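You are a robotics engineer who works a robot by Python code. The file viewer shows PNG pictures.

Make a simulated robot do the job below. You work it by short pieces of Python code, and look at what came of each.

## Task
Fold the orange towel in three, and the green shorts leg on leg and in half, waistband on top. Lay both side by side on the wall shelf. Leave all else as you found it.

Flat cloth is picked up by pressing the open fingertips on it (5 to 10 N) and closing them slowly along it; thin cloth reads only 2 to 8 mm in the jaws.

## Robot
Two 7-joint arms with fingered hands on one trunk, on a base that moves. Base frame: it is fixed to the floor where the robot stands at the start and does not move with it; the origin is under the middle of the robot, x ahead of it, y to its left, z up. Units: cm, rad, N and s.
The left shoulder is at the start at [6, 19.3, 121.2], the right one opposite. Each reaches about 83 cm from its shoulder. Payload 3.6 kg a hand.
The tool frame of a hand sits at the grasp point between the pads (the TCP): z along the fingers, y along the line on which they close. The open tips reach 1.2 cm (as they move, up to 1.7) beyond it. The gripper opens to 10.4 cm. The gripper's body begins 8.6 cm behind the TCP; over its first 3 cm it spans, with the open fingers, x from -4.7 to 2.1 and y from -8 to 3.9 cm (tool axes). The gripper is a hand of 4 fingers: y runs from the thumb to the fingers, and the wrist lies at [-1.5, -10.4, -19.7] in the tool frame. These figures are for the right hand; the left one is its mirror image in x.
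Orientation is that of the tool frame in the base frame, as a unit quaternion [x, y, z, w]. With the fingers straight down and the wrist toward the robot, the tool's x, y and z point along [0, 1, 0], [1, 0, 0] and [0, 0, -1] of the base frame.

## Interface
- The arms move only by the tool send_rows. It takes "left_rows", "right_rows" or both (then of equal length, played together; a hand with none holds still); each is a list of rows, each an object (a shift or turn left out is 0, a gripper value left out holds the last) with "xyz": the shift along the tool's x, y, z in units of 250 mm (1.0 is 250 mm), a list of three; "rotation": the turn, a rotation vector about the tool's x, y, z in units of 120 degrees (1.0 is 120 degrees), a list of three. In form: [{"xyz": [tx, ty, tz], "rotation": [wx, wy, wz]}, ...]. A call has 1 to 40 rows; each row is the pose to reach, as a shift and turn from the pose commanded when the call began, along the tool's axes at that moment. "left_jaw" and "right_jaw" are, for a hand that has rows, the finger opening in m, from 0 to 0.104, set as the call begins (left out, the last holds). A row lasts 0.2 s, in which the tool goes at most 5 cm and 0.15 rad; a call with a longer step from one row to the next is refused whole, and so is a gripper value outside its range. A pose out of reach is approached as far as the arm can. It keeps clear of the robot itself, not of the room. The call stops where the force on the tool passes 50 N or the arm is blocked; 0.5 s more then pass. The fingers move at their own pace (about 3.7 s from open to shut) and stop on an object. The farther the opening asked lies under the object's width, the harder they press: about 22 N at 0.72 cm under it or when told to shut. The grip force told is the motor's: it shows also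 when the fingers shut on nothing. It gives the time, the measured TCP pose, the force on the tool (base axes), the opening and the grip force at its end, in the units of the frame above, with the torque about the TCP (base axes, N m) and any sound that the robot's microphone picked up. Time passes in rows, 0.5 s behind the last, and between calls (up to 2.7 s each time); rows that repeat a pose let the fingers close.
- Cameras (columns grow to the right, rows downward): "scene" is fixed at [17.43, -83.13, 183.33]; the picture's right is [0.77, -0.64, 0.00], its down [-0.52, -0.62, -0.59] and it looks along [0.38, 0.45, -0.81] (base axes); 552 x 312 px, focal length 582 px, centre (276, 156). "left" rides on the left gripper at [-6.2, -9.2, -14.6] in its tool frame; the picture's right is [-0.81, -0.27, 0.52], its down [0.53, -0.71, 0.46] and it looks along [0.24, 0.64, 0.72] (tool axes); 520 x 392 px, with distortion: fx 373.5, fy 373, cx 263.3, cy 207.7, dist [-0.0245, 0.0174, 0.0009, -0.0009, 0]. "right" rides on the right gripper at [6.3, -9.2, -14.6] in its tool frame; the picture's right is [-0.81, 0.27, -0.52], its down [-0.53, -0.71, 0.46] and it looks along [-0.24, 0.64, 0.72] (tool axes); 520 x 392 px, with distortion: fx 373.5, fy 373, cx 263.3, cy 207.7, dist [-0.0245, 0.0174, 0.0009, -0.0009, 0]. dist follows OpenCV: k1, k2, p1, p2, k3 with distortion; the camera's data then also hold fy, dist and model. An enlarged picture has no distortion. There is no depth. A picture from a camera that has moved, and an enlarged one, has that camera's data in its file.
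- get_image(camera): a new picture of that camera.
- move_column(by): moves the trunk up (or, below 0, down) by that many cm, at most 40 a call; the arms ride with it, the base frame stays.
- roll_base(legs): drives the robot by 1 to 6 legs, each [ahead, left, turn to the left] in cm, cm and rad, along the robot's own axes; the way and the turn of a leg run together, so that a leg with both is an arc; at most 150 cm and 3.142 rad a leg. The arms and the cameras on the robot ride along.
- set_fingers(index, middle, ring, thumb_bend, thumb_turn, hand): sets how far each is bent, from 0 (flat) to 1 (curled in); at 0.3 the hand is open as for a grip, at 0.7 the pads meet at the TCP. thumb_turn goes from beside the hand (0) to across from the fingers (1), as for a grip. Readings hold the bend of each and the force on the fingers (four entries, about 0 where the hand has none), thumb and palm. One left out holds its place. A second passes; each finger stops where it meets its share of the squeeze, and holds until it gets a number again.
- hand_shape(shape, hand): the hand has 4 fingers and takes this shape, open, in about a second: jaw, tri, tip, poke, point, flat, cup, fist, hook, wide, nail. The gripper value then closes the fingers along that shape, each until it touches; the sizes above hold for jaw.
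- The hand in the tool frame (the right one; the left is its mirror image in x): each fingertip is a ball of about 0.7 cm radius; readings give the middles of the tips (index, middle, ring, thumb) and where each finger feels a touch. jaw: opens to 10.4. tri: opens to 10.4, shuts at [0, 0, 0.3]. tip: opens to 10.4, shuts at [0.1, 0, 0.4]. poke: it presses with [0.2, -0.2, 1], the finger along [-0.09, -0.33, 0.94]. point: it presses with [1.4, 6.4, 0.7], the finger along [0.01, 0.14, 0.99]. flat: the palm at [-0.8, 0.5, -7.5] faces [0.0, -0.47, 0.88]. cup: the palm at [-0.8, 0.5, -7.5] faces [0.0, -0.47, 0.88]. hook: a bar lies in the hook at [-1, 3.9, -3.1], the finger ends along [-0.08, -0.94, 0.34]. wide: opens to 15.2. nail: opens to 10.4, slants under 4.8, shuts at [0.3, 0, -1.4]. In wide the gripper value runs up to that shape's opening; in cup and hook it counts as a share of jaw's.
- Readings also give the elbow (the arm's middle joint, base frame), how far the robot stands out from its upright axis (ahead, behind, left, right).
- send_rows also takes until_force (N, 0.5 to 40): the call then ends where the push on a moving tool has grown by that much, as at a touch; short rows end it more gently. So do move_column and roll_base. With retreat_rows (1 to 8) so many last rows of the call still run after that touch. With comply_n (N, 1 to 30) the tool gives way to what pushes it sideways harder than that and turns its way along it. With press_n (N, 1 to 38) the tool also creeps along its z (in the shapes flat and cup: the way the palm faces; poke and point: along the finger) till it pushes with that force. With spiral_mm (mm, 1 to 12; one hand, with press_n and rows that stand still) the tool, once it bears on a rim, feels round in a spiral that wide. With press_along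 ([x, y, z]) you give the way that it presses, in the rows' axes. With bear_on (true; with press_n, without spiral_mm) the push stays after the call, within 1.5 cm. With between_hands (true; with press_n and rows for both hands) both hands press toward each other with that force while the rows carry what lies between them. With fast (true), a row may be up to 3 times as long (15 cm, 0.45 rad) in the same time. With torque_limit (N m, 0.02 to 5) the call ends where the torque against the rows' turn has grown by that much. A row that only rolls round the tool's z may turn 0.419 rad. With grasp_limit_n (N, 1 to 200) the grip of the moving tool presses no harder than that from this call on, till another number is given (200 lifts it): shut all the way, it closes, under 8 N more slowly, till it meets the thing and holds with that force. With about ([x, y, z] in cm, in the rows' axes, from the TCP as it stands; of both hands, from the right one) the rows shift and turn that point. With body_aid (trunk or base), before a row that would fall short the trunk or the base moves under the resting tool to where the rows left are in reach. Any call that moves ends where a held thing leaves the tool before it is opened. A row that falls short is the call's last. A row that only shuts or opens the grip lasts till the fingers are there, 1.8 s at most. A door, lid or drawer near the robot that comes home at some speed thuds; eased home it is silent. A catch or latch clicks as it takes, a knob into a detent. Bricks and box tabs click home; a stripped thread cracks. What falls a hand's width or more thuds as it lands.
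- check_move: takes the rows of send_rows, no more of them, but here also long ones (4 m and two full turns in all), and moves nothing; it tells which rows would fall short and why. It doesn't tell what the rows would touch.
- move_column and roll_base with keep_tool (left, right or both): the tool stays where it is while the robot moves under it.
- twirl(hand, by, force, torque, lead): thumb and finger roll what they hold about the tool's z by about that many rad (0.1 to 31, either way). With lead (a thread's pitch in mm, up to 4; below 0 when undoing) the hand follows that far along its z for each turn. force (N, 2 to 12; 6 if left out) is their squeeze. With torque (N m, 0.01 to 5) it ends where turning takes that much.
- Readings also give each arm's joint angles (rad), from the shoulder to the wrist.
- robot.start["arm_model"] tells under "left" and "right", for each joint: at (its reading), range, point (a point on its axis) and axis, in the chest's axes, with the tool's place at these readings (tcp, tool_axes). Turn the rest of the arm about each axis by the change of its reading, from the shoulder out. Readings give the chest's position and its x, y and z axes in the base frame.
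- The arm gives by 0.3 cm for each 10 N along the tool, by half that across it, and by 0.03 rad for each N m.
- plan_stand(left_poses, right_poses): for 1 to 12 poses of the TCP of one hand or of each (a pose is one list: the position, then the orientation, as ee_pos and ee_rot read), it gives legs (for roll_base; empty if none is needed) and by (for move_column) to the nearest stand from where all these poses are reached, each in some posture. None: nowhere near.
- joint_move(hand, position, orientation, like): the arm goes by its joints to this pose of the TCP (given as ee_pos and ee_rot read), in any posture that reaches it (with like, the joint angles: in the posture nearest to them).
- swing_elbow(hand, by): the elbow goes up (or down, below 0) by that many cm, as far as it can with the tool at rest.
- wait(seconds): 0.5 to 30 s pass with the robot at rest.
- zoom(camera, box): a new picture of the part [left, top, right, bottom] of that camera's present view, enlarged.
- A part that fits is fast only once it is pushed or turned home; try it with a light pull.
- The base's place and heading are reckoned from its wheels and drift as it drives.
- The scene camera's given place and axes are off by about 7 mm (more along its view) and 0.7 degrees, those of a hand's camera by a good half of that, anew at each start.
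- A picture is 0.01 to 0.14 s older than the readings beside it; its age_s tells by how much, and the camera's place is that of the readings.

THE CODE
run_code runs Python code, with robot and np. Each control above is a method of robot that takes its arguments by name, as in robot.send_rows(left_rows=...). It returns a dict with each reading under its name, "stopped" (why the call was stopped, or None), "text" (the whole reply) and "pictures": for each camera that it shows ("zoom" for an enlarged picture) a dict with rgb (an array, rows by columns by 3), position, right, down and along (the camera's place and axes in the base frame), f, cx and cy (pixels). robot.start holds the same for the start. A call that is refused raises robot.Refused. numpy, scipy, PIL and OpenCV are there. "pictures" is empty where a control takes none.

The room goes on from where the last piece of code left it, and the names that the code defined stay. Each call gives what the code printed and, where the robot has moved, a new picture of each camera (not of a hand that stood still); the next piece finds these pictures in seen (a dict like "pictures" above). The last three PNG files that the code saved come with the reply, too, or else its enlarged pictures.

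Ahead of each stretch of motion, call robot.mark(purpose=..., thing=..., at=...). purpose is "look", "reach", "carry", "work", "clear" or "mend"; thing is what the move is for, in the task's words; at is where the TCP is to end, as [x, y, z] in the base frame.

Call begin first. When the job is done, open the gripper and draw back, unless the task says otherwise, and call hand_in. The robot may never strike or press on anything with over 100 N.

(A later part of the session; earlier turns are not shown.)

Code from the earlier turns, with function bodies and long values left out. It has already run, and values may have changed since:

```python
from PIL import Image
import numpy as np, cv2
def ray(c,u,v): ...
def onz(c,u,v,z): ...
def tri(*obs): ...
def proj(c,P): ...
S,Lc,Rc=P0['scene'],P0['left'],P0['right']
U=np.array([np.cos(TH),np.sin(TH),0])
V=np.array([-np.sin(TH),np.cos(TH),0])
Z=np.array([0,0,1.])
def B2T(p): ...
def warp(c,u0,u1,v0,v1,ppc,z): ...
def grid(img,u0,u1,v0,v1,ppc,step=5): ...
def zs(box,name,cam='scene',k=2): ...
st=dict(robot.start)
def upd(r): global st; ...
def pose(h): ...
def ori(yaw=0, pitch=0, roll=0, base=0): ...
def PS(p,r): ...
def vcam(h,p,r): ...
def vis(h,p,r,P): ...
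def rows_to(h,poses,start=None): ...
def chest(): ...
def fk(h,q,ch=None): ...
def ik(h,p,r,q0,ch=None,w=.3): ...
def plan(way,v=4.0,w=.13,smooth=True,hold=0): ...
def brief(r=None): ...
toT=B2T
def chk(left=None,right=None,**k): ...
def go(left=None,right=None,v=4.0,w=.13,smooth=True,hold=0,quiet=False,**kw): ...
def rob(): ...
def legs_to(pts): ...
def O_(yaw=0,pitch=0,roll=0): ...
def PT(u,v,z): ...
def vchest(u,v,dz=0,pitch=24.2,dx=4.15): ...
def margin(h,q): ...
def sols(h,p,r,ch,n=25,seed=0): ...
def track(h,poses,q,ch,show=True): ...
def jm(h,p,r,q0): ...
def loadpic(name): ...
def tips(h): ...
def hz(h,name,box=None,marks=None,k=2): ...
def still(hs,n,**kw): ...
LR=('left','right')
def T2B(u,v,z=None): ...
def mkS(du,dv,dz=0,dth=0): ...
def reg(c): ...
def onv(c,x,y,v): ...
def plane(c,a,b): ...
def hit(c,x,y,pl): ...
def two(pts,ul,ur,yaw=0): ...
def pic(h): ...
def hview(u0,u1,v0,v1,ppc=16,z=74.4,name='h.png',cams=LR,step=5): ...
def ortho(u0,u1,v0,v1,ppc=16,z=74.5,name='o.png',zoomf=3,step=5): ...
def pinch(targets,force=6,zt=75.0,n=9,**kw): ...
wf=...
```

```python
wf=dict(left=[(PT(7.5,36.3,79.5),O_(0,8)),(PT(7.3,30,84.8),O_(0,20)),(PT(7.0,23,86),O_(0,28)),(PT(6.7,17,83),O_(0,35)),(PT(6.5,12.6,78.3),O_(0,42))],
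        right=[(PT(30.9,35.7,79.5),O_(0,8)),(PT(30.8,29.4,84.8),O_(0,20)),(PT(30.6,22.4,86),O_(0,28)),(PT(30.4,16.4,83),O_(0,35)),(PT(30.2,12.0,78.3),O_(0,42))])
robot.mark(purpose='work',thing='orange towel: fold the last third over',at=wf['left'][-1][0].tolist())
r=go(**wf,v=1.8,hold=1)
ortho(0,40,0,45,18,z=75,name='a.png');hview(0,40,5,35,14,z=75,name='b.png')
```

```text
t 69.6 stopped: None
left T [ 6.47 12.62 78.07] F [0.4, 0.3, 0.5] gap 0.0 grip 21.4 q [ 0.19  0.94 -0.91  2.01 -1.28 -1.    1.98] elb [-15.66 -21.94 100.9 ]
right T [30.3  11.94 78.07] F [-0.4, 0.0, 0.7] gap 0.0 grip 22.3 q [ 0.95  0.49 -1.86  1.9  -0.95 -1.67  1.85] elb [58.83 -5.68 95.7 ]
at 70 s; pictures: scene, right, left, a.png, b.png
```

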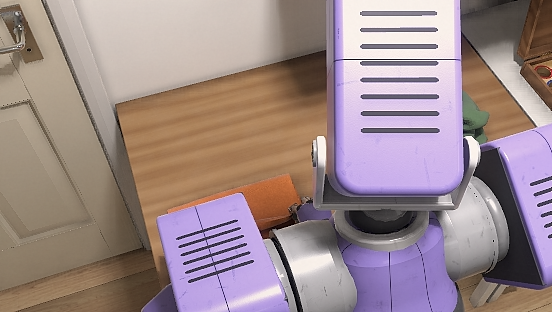

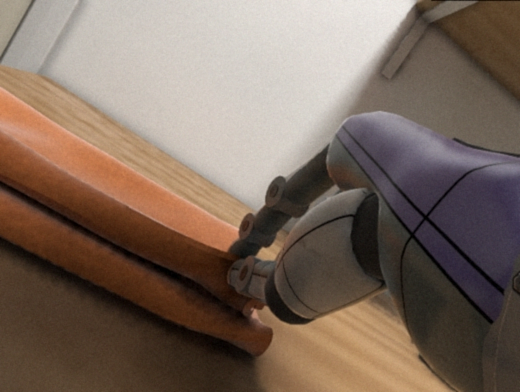

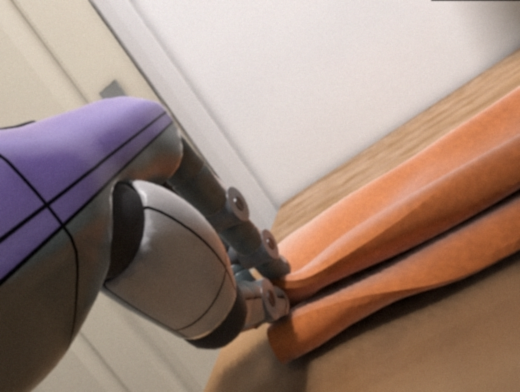

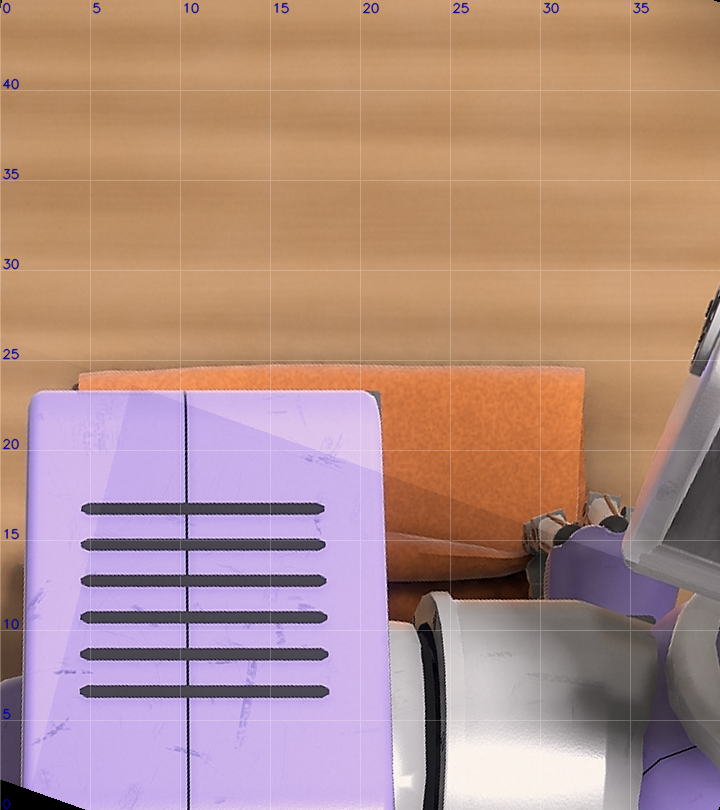

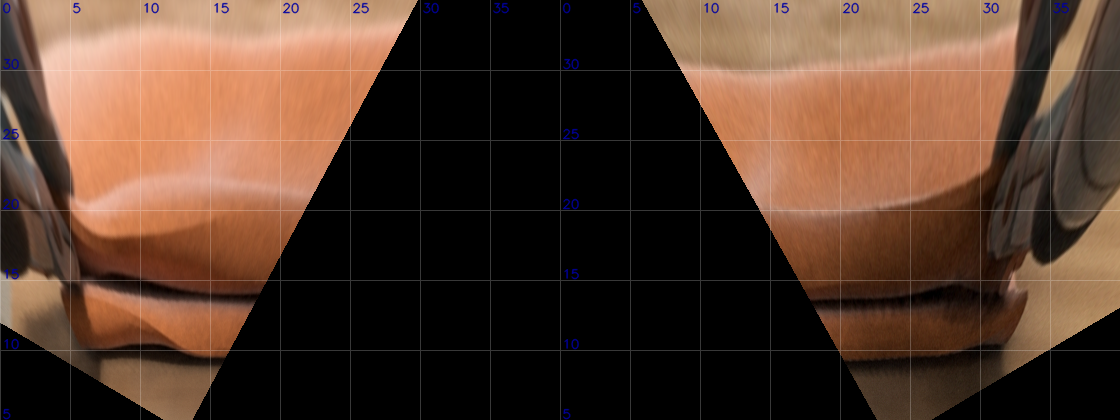

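```python
w=dict(left=[(PT(6.5,10.9,78.2),O_(0,54))],right=[(PT(30.4,10.5,78.2),O_(0,54))])
if chk(**w,v=.6,w=.06):r=go(**w,v=.6,w=.06,hold=1,until_force=5)
ortho(0,40,0,45,18,z=75,name='a.png');zs([150,150,400,392],'b.png','left');zs([120,150,370,392],'c.png','right');
```

```text
4 rows: every row is in reach
t 71.0 stopped: None
left T [ 6.52 10.89 78.16] F [0.7, 0.3, 0.5] gap 0.0 grip 21.8 q [ 0.16  0.86 -0.95  1.86 -1.64 -1.14  2.23] elb [-14.06 -23.37  99.4 ]
right T [30.41 10.5  78.26] F [-0.5, 0.0, 0.4] gap 0.0 grip 22.0 q [ 0.85  0.44 -1.88  1.74 -1.23 -1.74  1.93] elb [57.67 -8.03 94.1 ]
at 71 s; pictures: scene, right, left, a.png, b.png, c.png
```

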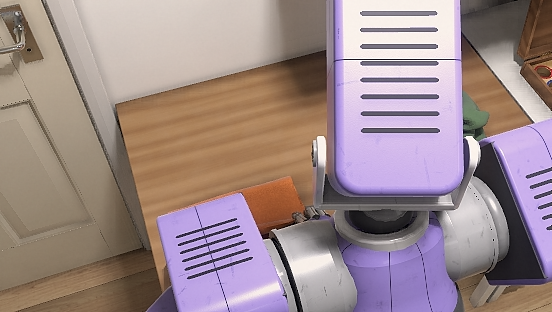

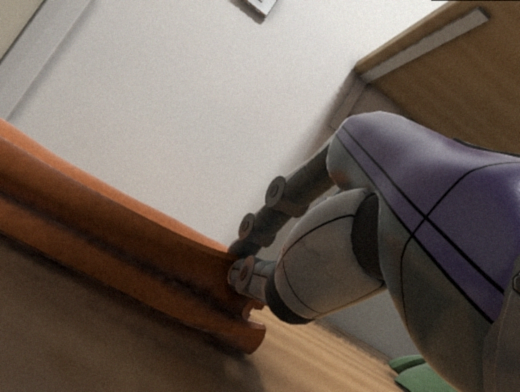

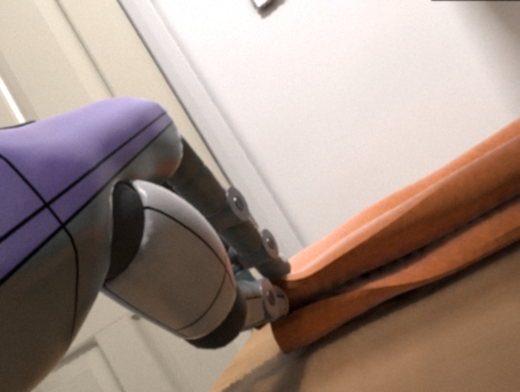

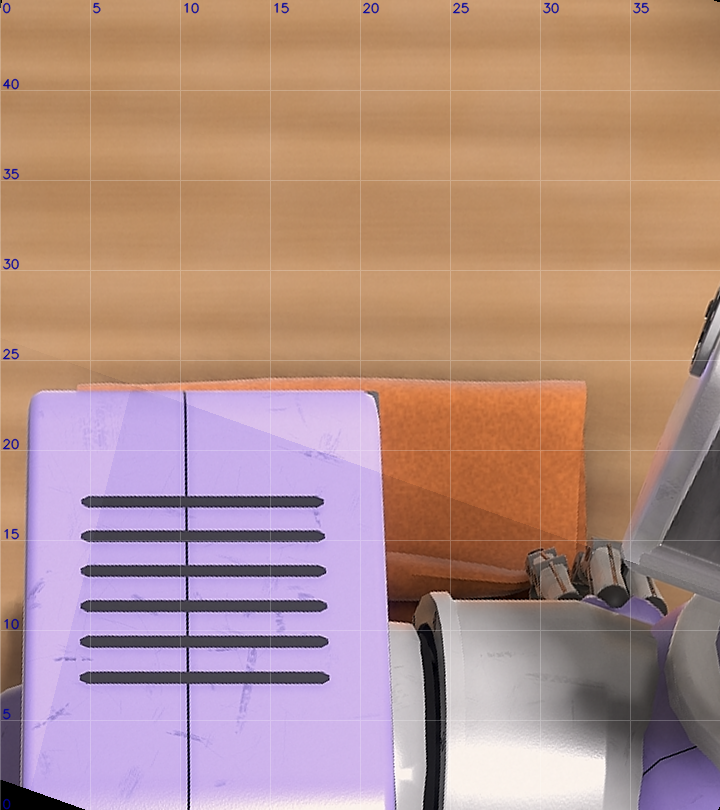

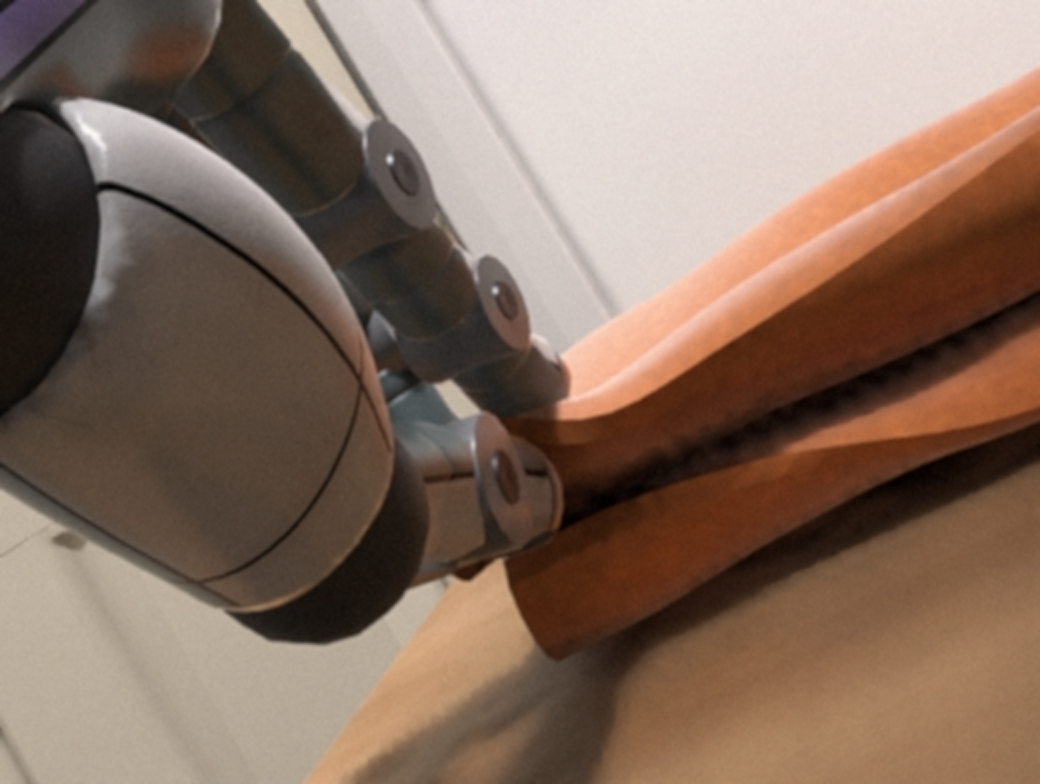

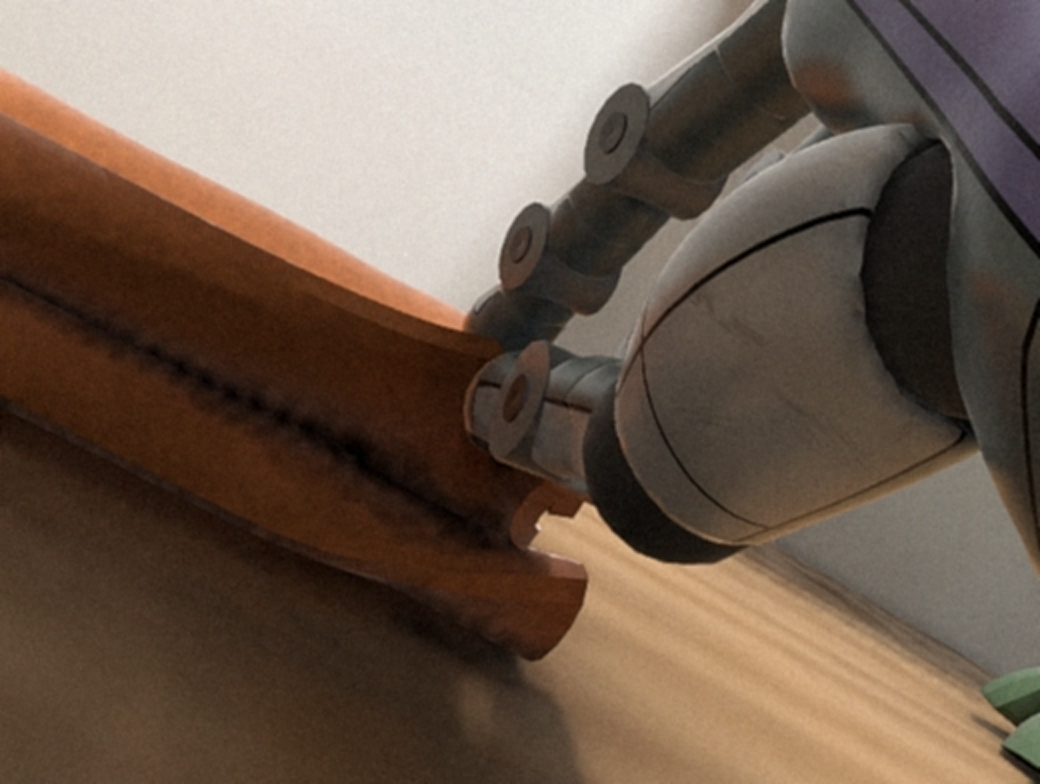

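```python
robot.mark(purpose='clear',thing='orange towel',at=PT(8.5,9,81).tolist())
r=go(left=[(PT(6.5,10.2,78.3),O_(0,54))],right=[(PT(30.4,9.8,78.3),O_(0,54))],v=.2,left_jaw=.018,right_jaw=.018,quiet=True)
w=dict(left=[(PT(6.5,6.8,77.8),O_(0,52)),(PT(7,6.5,80),O_(0,42)),(PT(8.5,9,82),O_(0,15))],right=[(PT(30.4,6.4,77.8),O_(0,52)),(PT(30,6.2,80),O_(0,42)),(PT(28.5,8.7,82),O_(0,15))])
if chk(**w,v=1):r=go(**w,v=1,hold=1)
ortho(0,40,0,45,18,z=75,name='a.png');hview(0,40,0,35,14,z=75.5,name='b.png')
```

```text
10 rows: every row is in reach
t 74.9 stopped: None
left T [ 8.49  9.   82.02] F [0.0, 0.0, 0.1] gap 1.76 grip 0.1 q [ 0.3   1.06 -0.84  2.44 -0.38 -1.17  1.37] elb [-18.11 -19.33 104.  ]
right T [28.51  8.69 82.04] F [-0.1, -0.2, 0.3] gap 1.76 grip 0.1 q [ 0.83  0.48 -1.46  2.26 -0.45 -1.71  1.39] elb [58.65 -7.78 94.6 ]
at 75 s; pictures: scene, right, left, a.png, b.png
```

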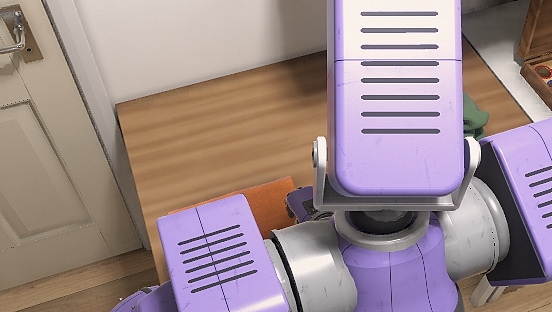

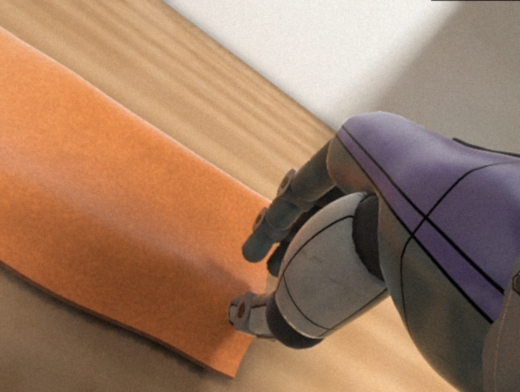

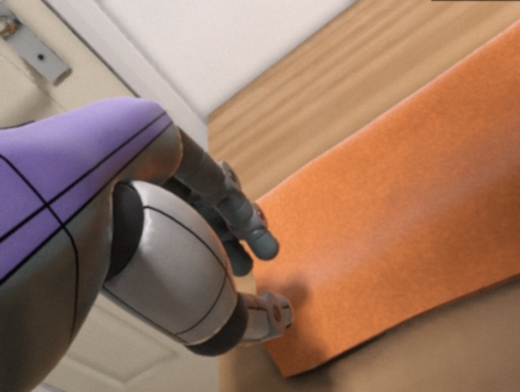

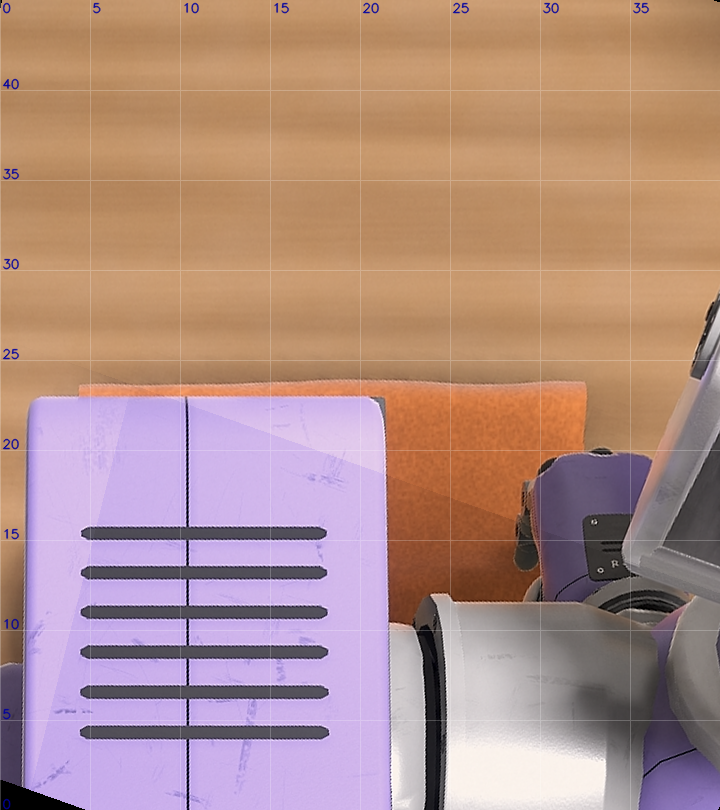

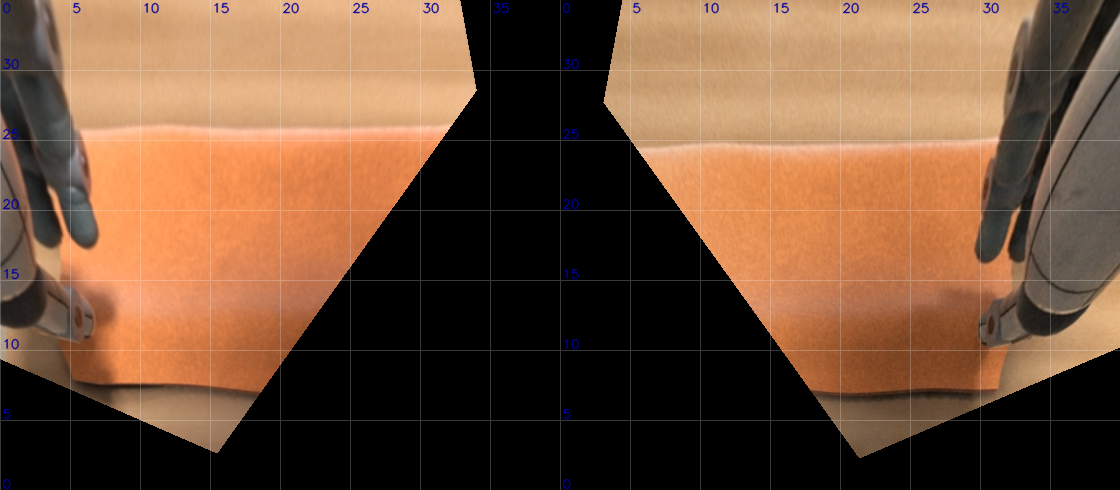

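```python
robot.mark(purpose='reach',thing='folded orange towel',at=PT(8.6,11,76.2).tolist())
r=go(left=[(PT(8.6,11.0,79),O_(0,11))],right=[(PT(28.3,10.8,79),O_(0,11))],v=.5,left_jaw=.072,right_jaw=.072,hold=3)
print(tips('left'),tips('right'))
r=go(left=[(PT(8.6,11.0,75.6),O_(0,11))],right=[(PT(28.3,10.8,75.6),O_(0,11))],v=1,until_force=4)
r=still(LR,4,press_n=6);brief(r)
print(tips('left'),tips('right'))
for h in LR:print(st[h+'_moment'])
zs([150,150,400,392],'b.png','left');zs([120,150,370,392],'c.png','right');
```

```text
t 77.2 stopped: None
left T [ 8.56 11.08 79.  ] F [0.1, -0.1, 0.1] gap 7.32 grip 0.1 q [ 0.39  1.01 -0.86  2.31 -0.26 -1.11  1.32] elb [-17.09 -17.78 102.6 ]
right T [28.3  10.84 78.94] F [0.1, -0.2, 0.4] gap 7.36 grip 0.0 q [ 0.84  0.48 -1.4   2.14 -0.34 -1.59  1.4 ] elb [58.48 -7.32 94.7 ]
[[ 9.21 15.36 79.48]
 [ 7.52 15.39 79.42]
 [ 5.81 15.33 79.82]
 [ 8.57  6.78 77.85]] [[27.72 15.12 79.36]
 [29.43 15.14 79.35]
 [31.09 15.01 79.76]
 [28.33  6.47 77.81]]
t 79.3 stopped: stopped in row 4 (right hand): the force on the tool changed by as much as was asked; the commanded pose now lies on the row's line, as far along as the tool got
left T [ 8.65 10.98 76.04] F [-0.1, 0.1, 0.4] gap 7.28 grip 0.0 q [ 0.36  0.96 -0.87  2.22 -0.32 -1.05  1.35] elb [-16.12 -18.38 101.2 ]
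right T [28.29 10.82 76.05] F [0.0, 0.1, 0.7] gap 7.36 grip 0.1 q [ 0.82  0.48 -1.43  2.05 -0.37 -1.52  1.45] elb [58.46 -7.85 94.5 ]
t 80.6 stopped: None
left T [ 8.66 10.99 76.  ] F [-0.4, -0.3, 5.2] gap 7.24 grip 0.0 q [ 0.36  0.96 -0.87  2.21 -0.31 -1.05  1.34] elb [-16.12 -18.38 101.2 ]
right T [28.27 10.81 75.94] F [0.8, -0.2, 3.8] gap 7.04 grip 0.0 q [ 0.82  0.48 -1.43  2.05 -0.37 -1.51  1.45] elb [58.37 -7.88 94.4 ]
[[ 9.27 15.29 76.45]
 [ 7.58 15.3  76.39]
 [ 5.87 15.23 76.79]
 [ 8.7   6.69 74.88]] [[27.69 15.09 76.34]
 [29.4  15.11 76.33]
 [31.06 14.98 76.74]
 [28.31  6.52 74.88]]
[-0.21, 0.09, 0.0]
[-0.16, 0.08, 0.04]
at 81 s; pictures: scene, right, left, b.png, c.png
```

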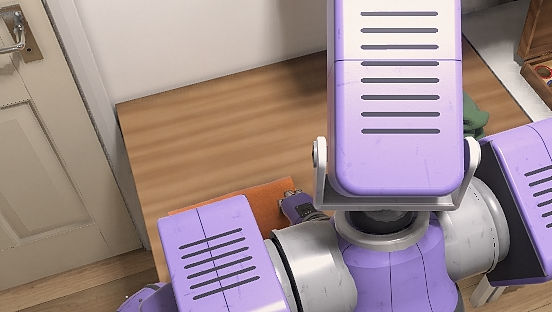

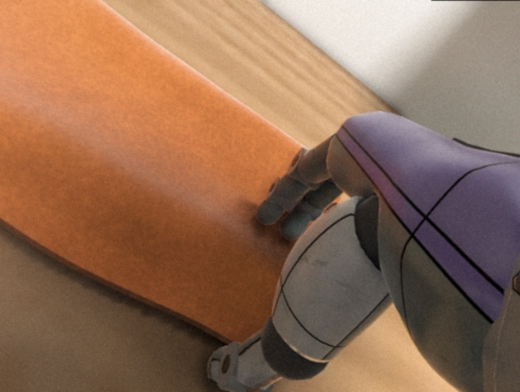

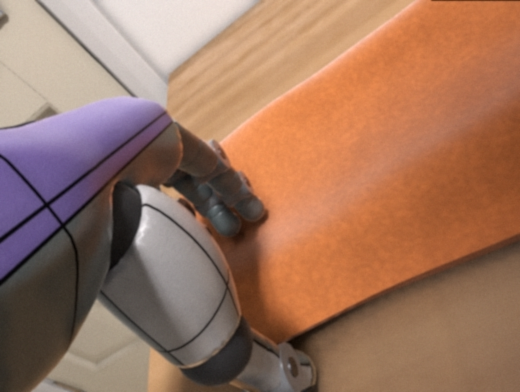

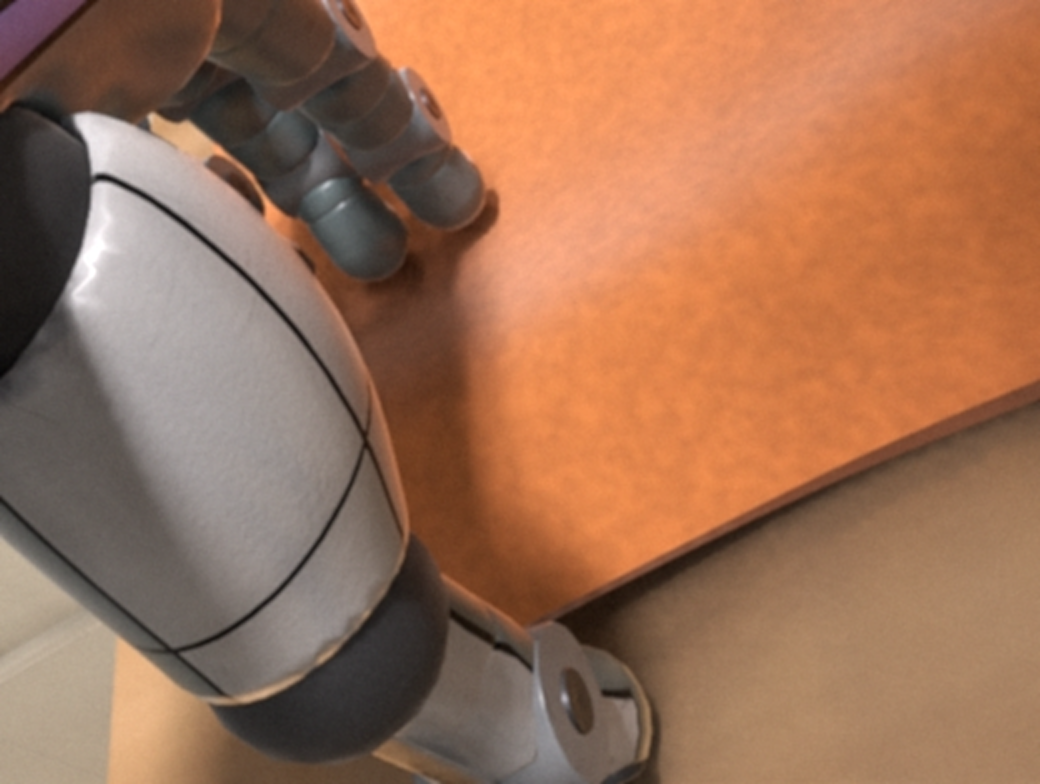

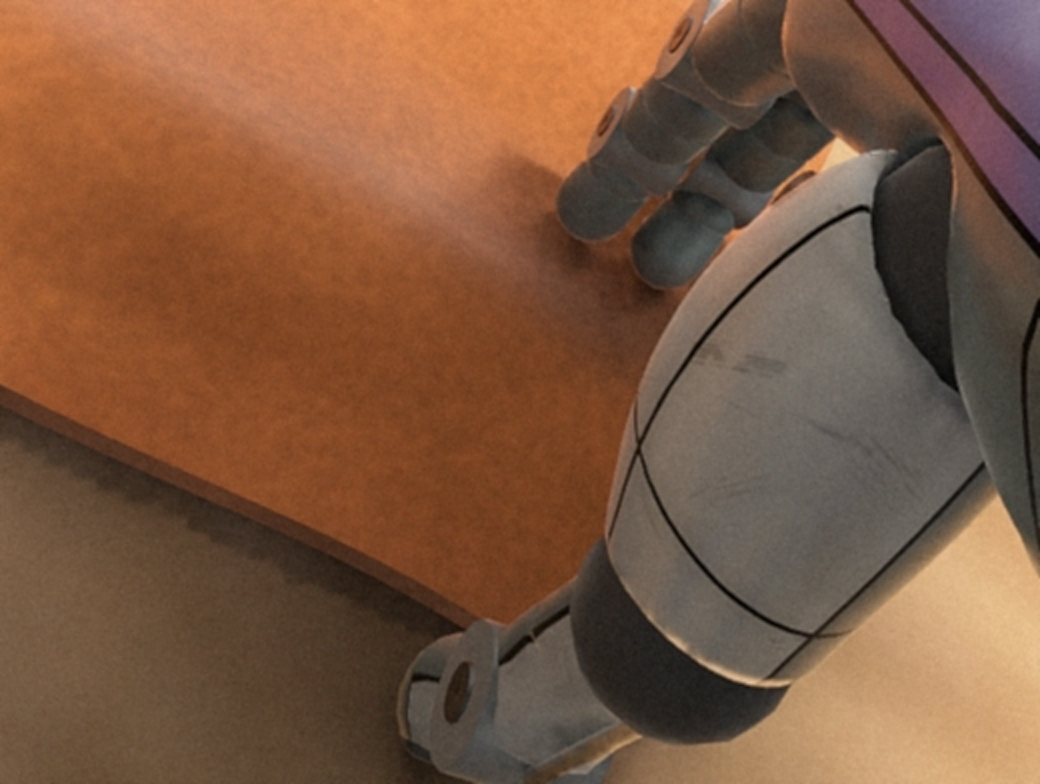

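```python
def relrows(h,ds):
    p,r=pose(h);return rows_to(h,[(p+d[0]*U+d[1]*V+d[2]*Z,r) for d in ds])
ds=[(0,min(i,11)/11*1.0,-min(max(i-.5,0),8)*.05) for i in range(1,15)]
r=upd(robot.send_rows(left_rows=relrows('left',ds),right_rows=relrows('right',ds),left_jaw=0,right_jaw=0));brief(r)
print(tips('left'),tips('right'))
zs([150,150,400,392],'b.png','left');zs([120,150,370,392],'c.png','right');
```

```text
t 86.3 stopped: None
left T [ 8.83 11.88 75.93] F [0.6, -3.9, 10.3] gap 0.0 grip 21.7 q [ 0.39  0.94 -0.87  2.19 -0.3  -1.04  1.33] elb [-15.76 -17.92 100.8 ]
right T [28.16 11.58 75.95] F [-2.4, -3.6, 11.6] gap 0.0 grip 21.5 q [ 0.83  0.47 -1.42  2.03 -0.35 -1.49  1.44] elb [58.23 -7.51 94.5 ]
[[ 9.27 12.47 75.57]
 [ 7.73 12.46 75.7 ]
 [ 6.03 12.05 75.92]
 [ 9.05 10.67 75.33]] [[27.57 11.93 75.7 ]
 [29.2  12.09 75.68]
 [30.96 11.57 75.96]
 [28.05 10.08 75.21]]
at 86 s; pictures: scene, right, left, b.png, c.png
```

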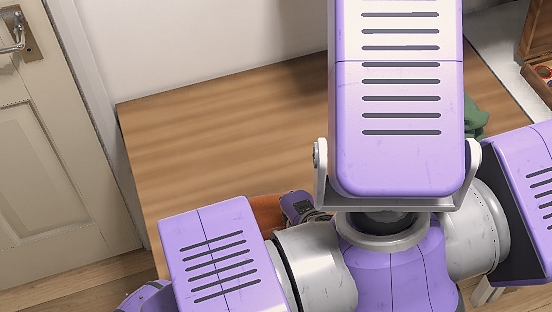

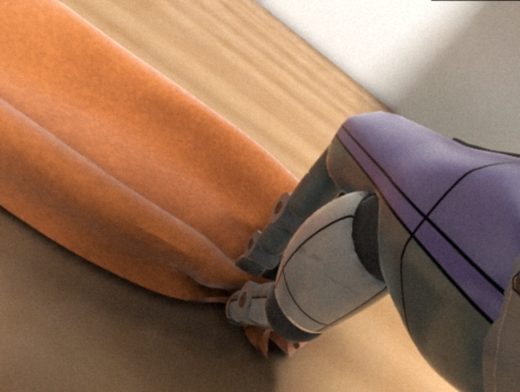

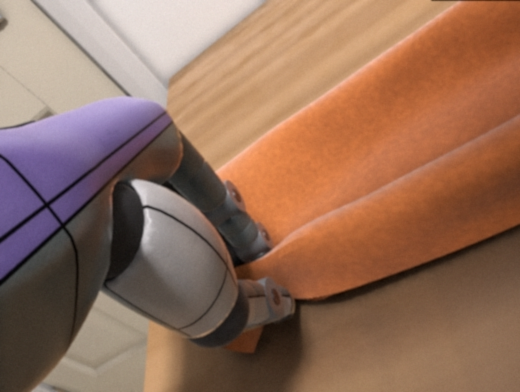

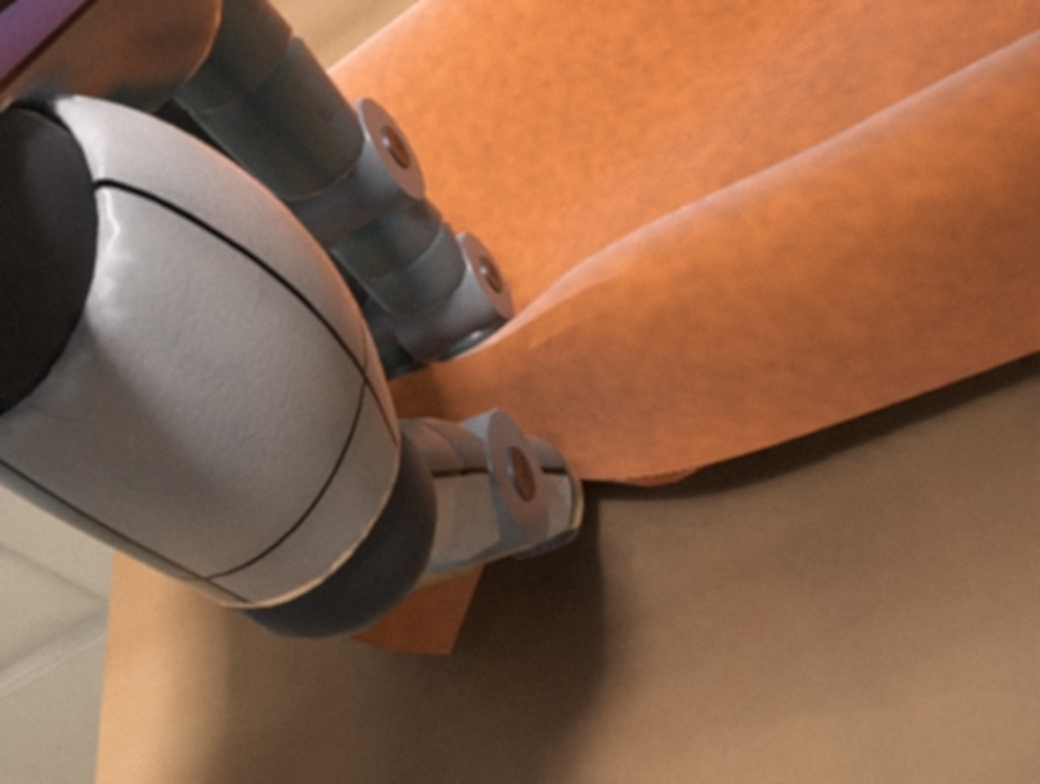

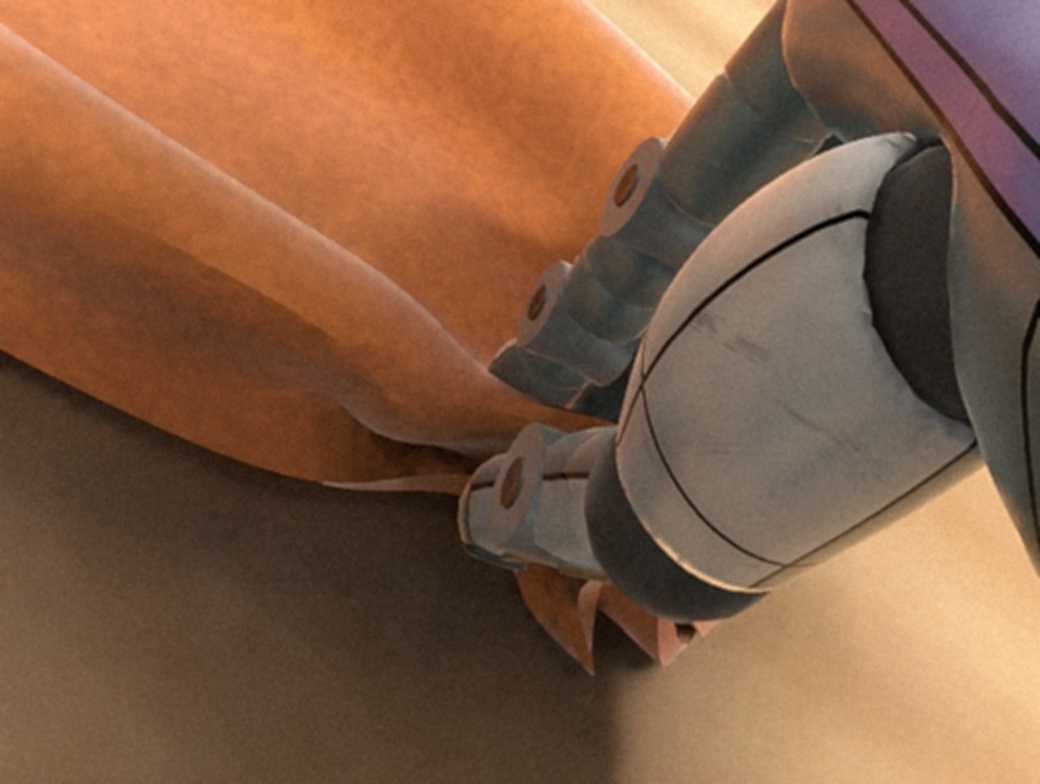

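```python
robot.mark(purpose='carry',thing='folded orange towel',at=PT(8.6,14,83).tolist())
w=dict(left=[(PT(8.6,12.3,78.5),O_(0,15)),(PT(8.6,14,83),O_(0,30))],right=[(PT(28.4,12,78.5),O_(0,15)),(PT(28.4,14,83),O_(0,30))])
r=go(**w,v=1.2,hold=1)
```

```text
t 88.4 stopped: None
left T [ 8.5  14.17 82.48] F [1.8, -0.4, -0.2] gap 0.0 grip 22.6 q [ 0.27  0.97 -0.81  2.28 -0.71 -1.02  1.5 ] elb [-16.48 -20.   101.7 ]
right T [28.46 14.22 82.48] F [-1.9, 0.2, 0.4] gap 0.0 grip 22.1 q [ 0.84  0.49 -1.48  2.11 -0.7  -1.56  1.48] elb [58.73 -7.43 94.8 ]
at 88 s; pictures: scene, right, left
```

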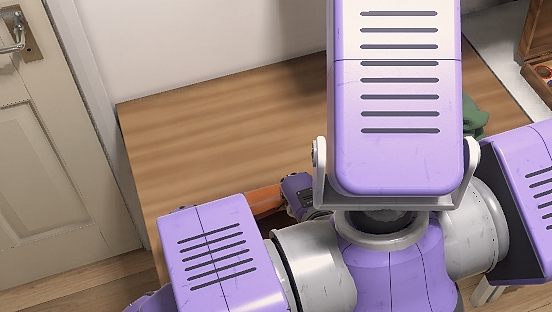

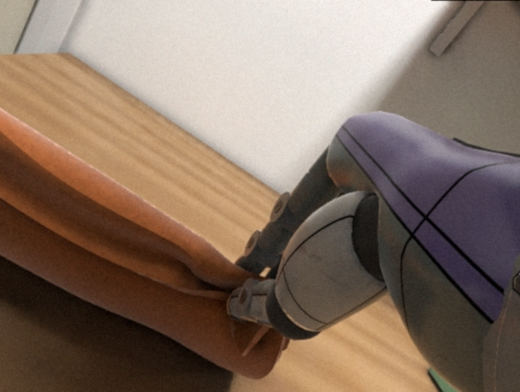

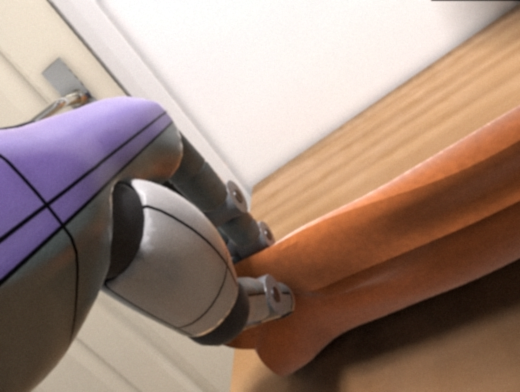

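```python
zs([190,170,490,392],'a.png','left');zs([30,170,330,392],'b.png','right');zs([235,165,330,235],'c.png');
```

```text
at 88 s; pictures: a.png, b.png, c.png
```

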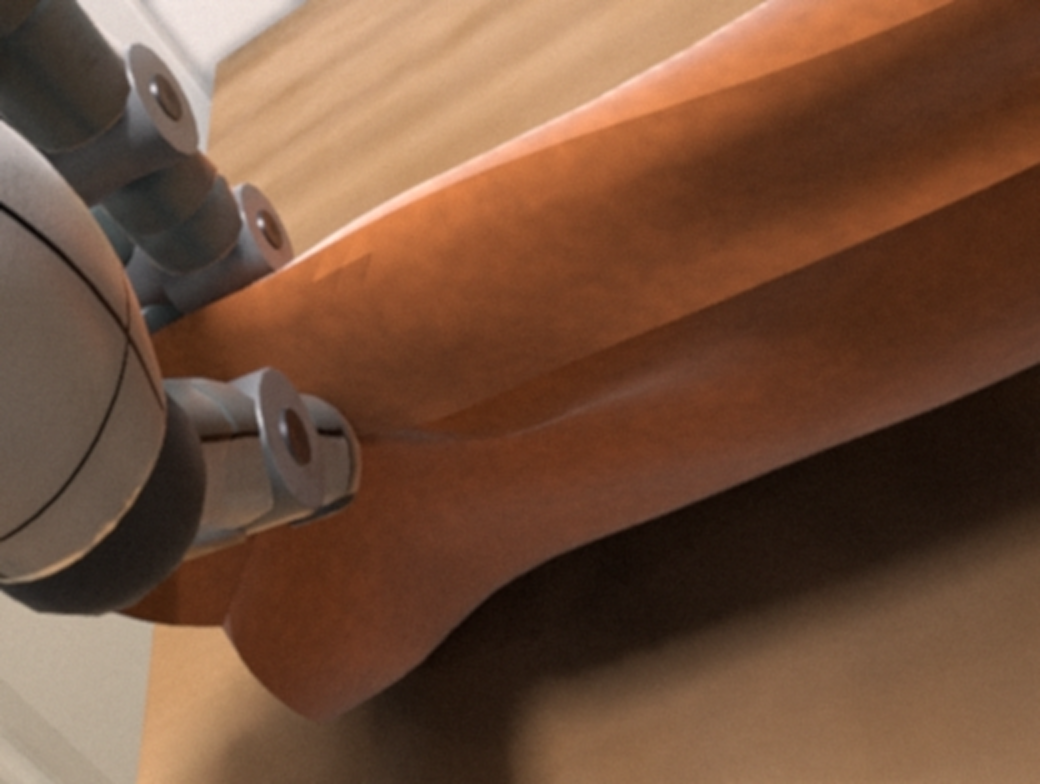

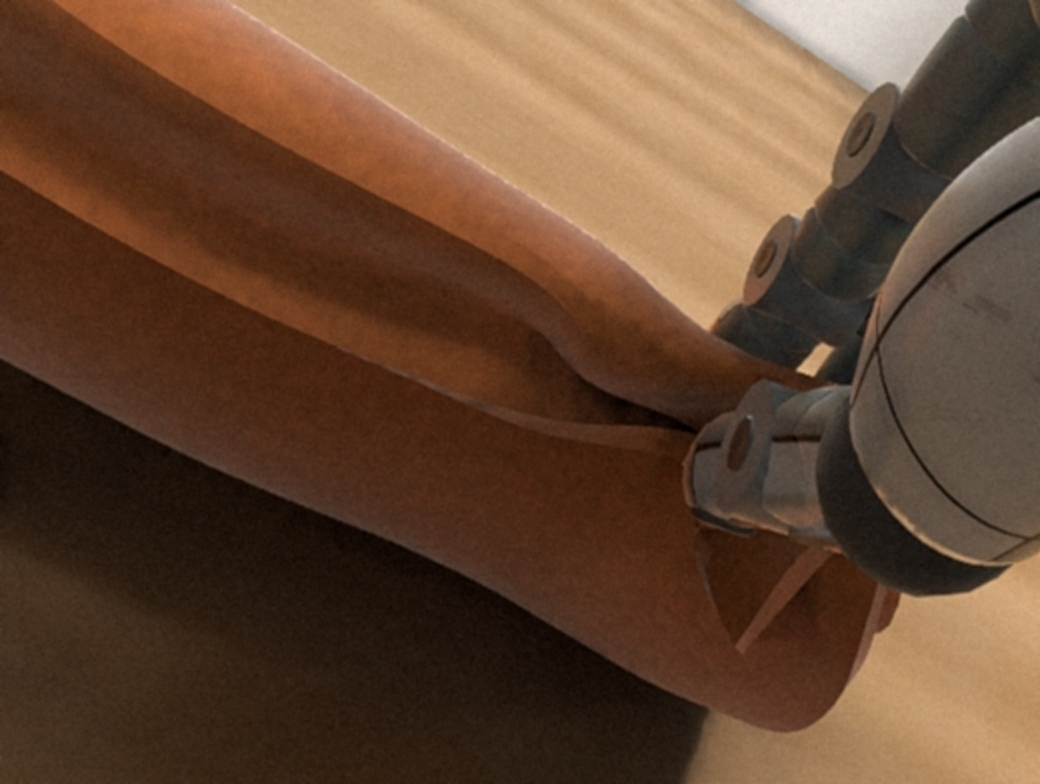

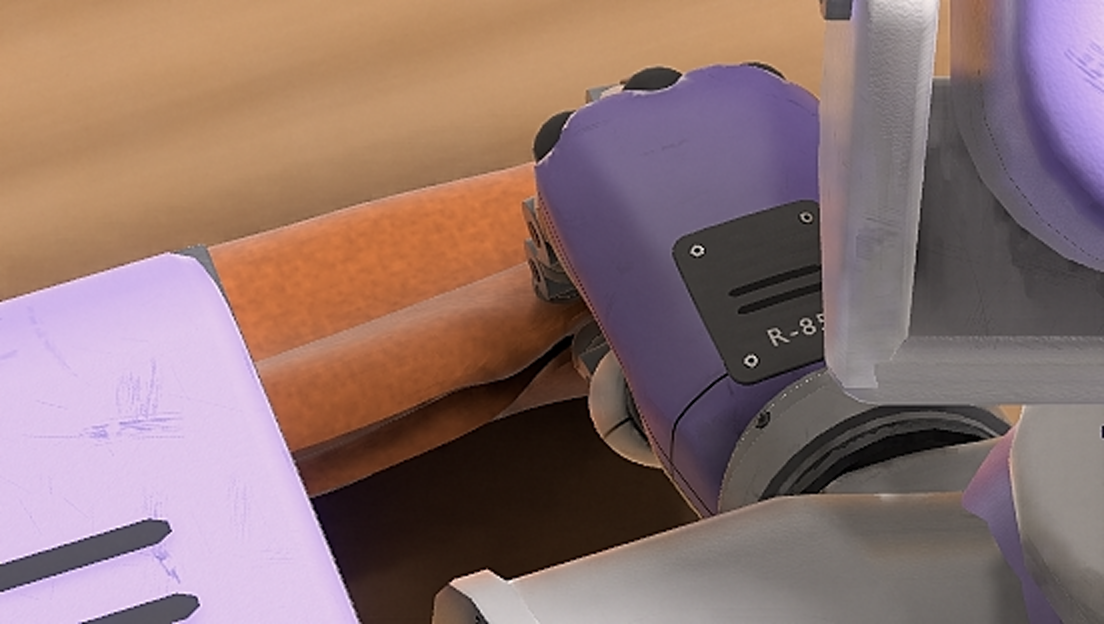

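```python
robot.mark(purpose='carry',thing='folded orange towel',at=PT(10,36,139).tolist())
w=dict(left=[(PT(8.7,18,89),O_(0,30)),(PT(9.5,27,105),O_(0,35)),(PT(10.5,36,130),O_(0,45))],right=[(PT(28.4,18,89),O_(0,30)),(PT(29.2,27,105),O_(0,35)),(PT(30.2,36,130),O_(0,45))])
if chk(**w,v=2.5):
    r=go(**w,v=2.5)
    if not r['stopped']:
        r=upd(robot.move_column(by=9));brief(r);print(st['chest position'],st['chest axes'],st['trunk travel left (down, up)'])
```

```text
22 rows: every row is in reach
t 93.1 stopped: None
left T [ 10.24  35.98 130.03] F [1.2, -0.1, -0.1] gap 0.0 grip 22.2 q [ 1.68  0.64 -0.58  2.01  0.39 -1.48  0.72] elb [ -8.99   6.44 115.2 ]
right T [ 30.11  35.82 130.07] F [-1.1, 0.5, 0.3] gap 0.0 grip 22.1 q [ 1.8   0.25 -0.79  1.88  0.14 -1.65  0.82] elb [ 52.62  11.1  117.1 ]
t 95.0 stopped: None
left T [ 10.27  36.18 138.78] F [1.9, -0.4, 0.4] gap 0.0 grip 21.0 q [ 1.29  0.4  -0.4   1.81  0.24 -1.39  0.47] elb [ -2.94   3.35 121.5 ]
right T [ 30.17  36.05 138.77] F [-1.6, -0.1, 0.5] gap 0.0 grip 21.7 q [ 1.33  0.   -0.5   1.68 -0.11 -1.46  0.5 ] elb [ 45.5    5.27 121.7 ]
[43.55, -71.96, 131.2] [[0.3482, 0.9268, -0.1405], [-0.9361, 0.3517, 0.0], [0.0494, 0.1315, 0.9901]] [-53.1, 0.5]
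at 95 s; pictures: scene, right, left
```

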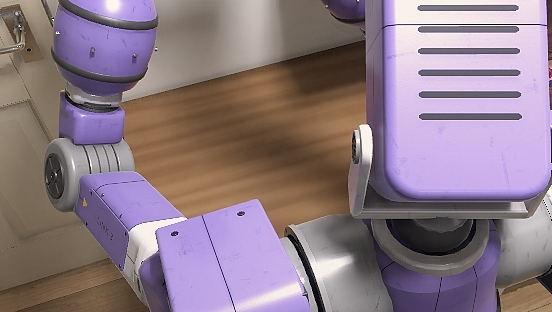

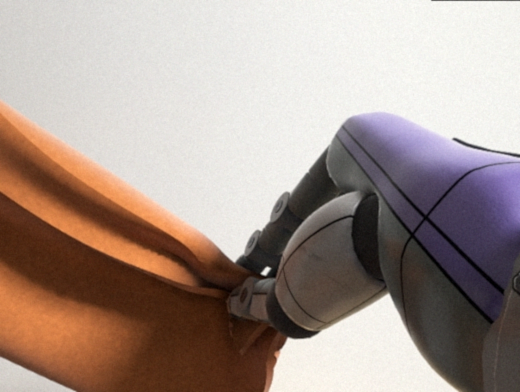

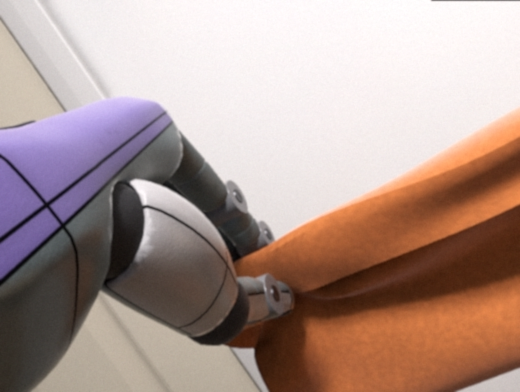

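```python
l,rr=pic('left'),pic('right')
for v in(33,36,38):print(v,toT(onv(l,450,370,v)),toT(onv(rr,40,380,v)))
im=cv2.resize(rr['rgb'],None,fx=2,fy=2)
for u in range(41,125,10):
    for v in(26,43,60):
        x,y=proj(rr,T2B(u,v,119.7))[0];print((u,v,int(x),int(y)),end=' ');cv2.circle(im,(int(2*x),int(2*y)),4,(255,0,0),-1)
Image.fromarray(im).save('a.png')
print(toT(rr['position']),toT(st['chest position']))
```

```text
33 [ 15.6   33.   132.84] [ 24.03  33.   131.69]
36 [ 15.38  36.   130.69] [ 24.07  36.   129.35]
38 [ 15.23  38.   129.26] [ 24.09  38.   127.79]
(41, 26, 245, 1278) (41, 43, 219, 515) (41, 60, 210, 378) (51, 26, 522, 1309) (51, 43, 318, 556) (51, 60, 276, 411) (61, 26, 752, 1383) (61, 43, 404, 591) (61, 60, 335, 441) (71, 26, 962, 1478) (71, 43, 479, 624) (71, 60, 388, 468) (81, 26, 1163, 1580) (81, 43, 548, 656) (81, 60, 437, 493) (91, 26, 1355, 1684) (91, 43, 612, 689) (91, 60, 482, 516) (101, 26, 1539, 1787) (101, 43, 674, 722) (101, 60, 524, 538) (111, 26, 1714, 1885) (111, 43, 735, 757) (111, 60, 563, 559) (121, 26, 1880, 1979) (121, 43, 795, 792) (121, 60, 601, 580) [ 23.86  18.98 142.63] [ 27.33 -26.46 131.2 ]
at 96 s; pictures: a.png
```

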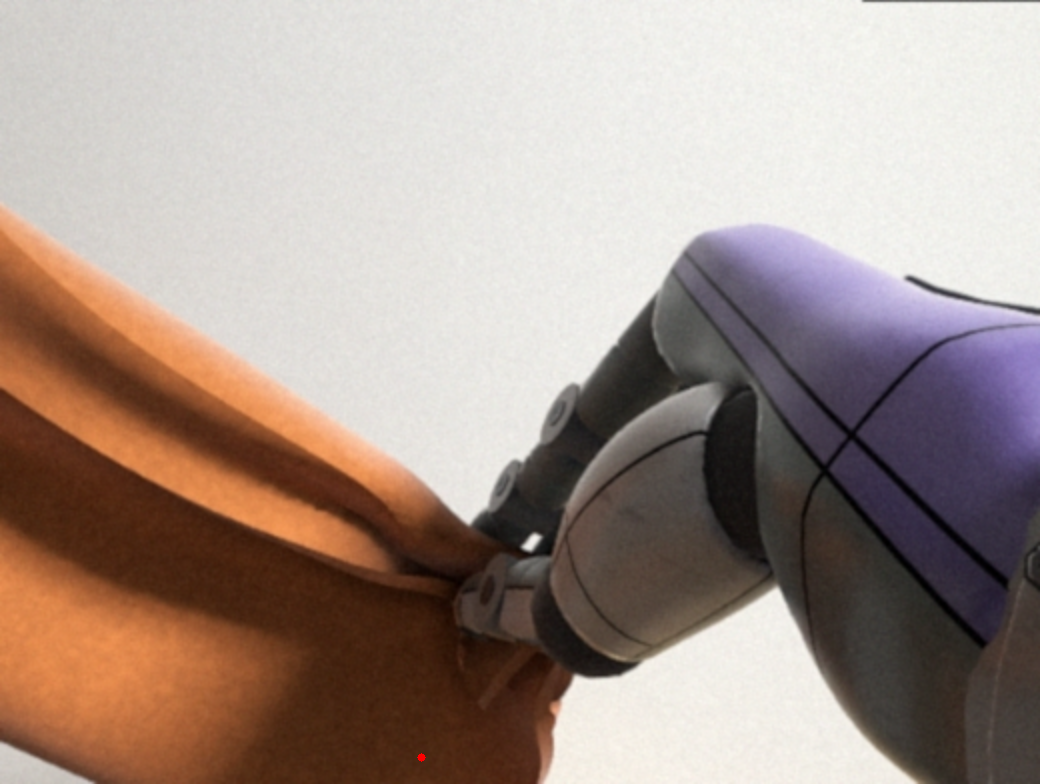

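```python
w=dict(left=[(PT(10.4,39,137),O_(0,20))],right=[(PT(30.1,39,137),O_(0,20))])
robot.mark(purpose='carry',thing='folded orange towel',at=PT(49,39,137).tolist())
if chk(**w,v=2):r=go(**w,v=2,w=.09)
rr=pic('right');im=cv2.resize(rr['rgb'],None,fx=2,fy=2)
for u in range(41,125,10):
    for v in(26,43,60):
        x,y=proj(rr,T2B(u,v,119.7))[0];cv2.circle(im,(int(2*x),int(2*y)),4,(255,0,0),-1)
Image.fromarray(im).save('a.png')
```

```text
4 rows: every row is in reach
t 97.2 stopped: None
left T [ 10.39  38.8  137.2 ] F [0.2, -0.2, 0.0] gap 0.0 grip 21.9 q [ 1.58  0.28 -0.44  1.3   0.42 -1.61  0.32] elb [  0.68   5.96 129.6 ]
right T [ 30.01  38.86 137.26] F [-0.2, -0.4, 0.2] gap 0.0 grip 22.5 q [ 1.66 -0.01 -0.56  1.13  0.26 -1.6   0.51] elb [ 44.79   6.61 131.9 ]
at 97 s; pictures: scene, right, left, a.png
```

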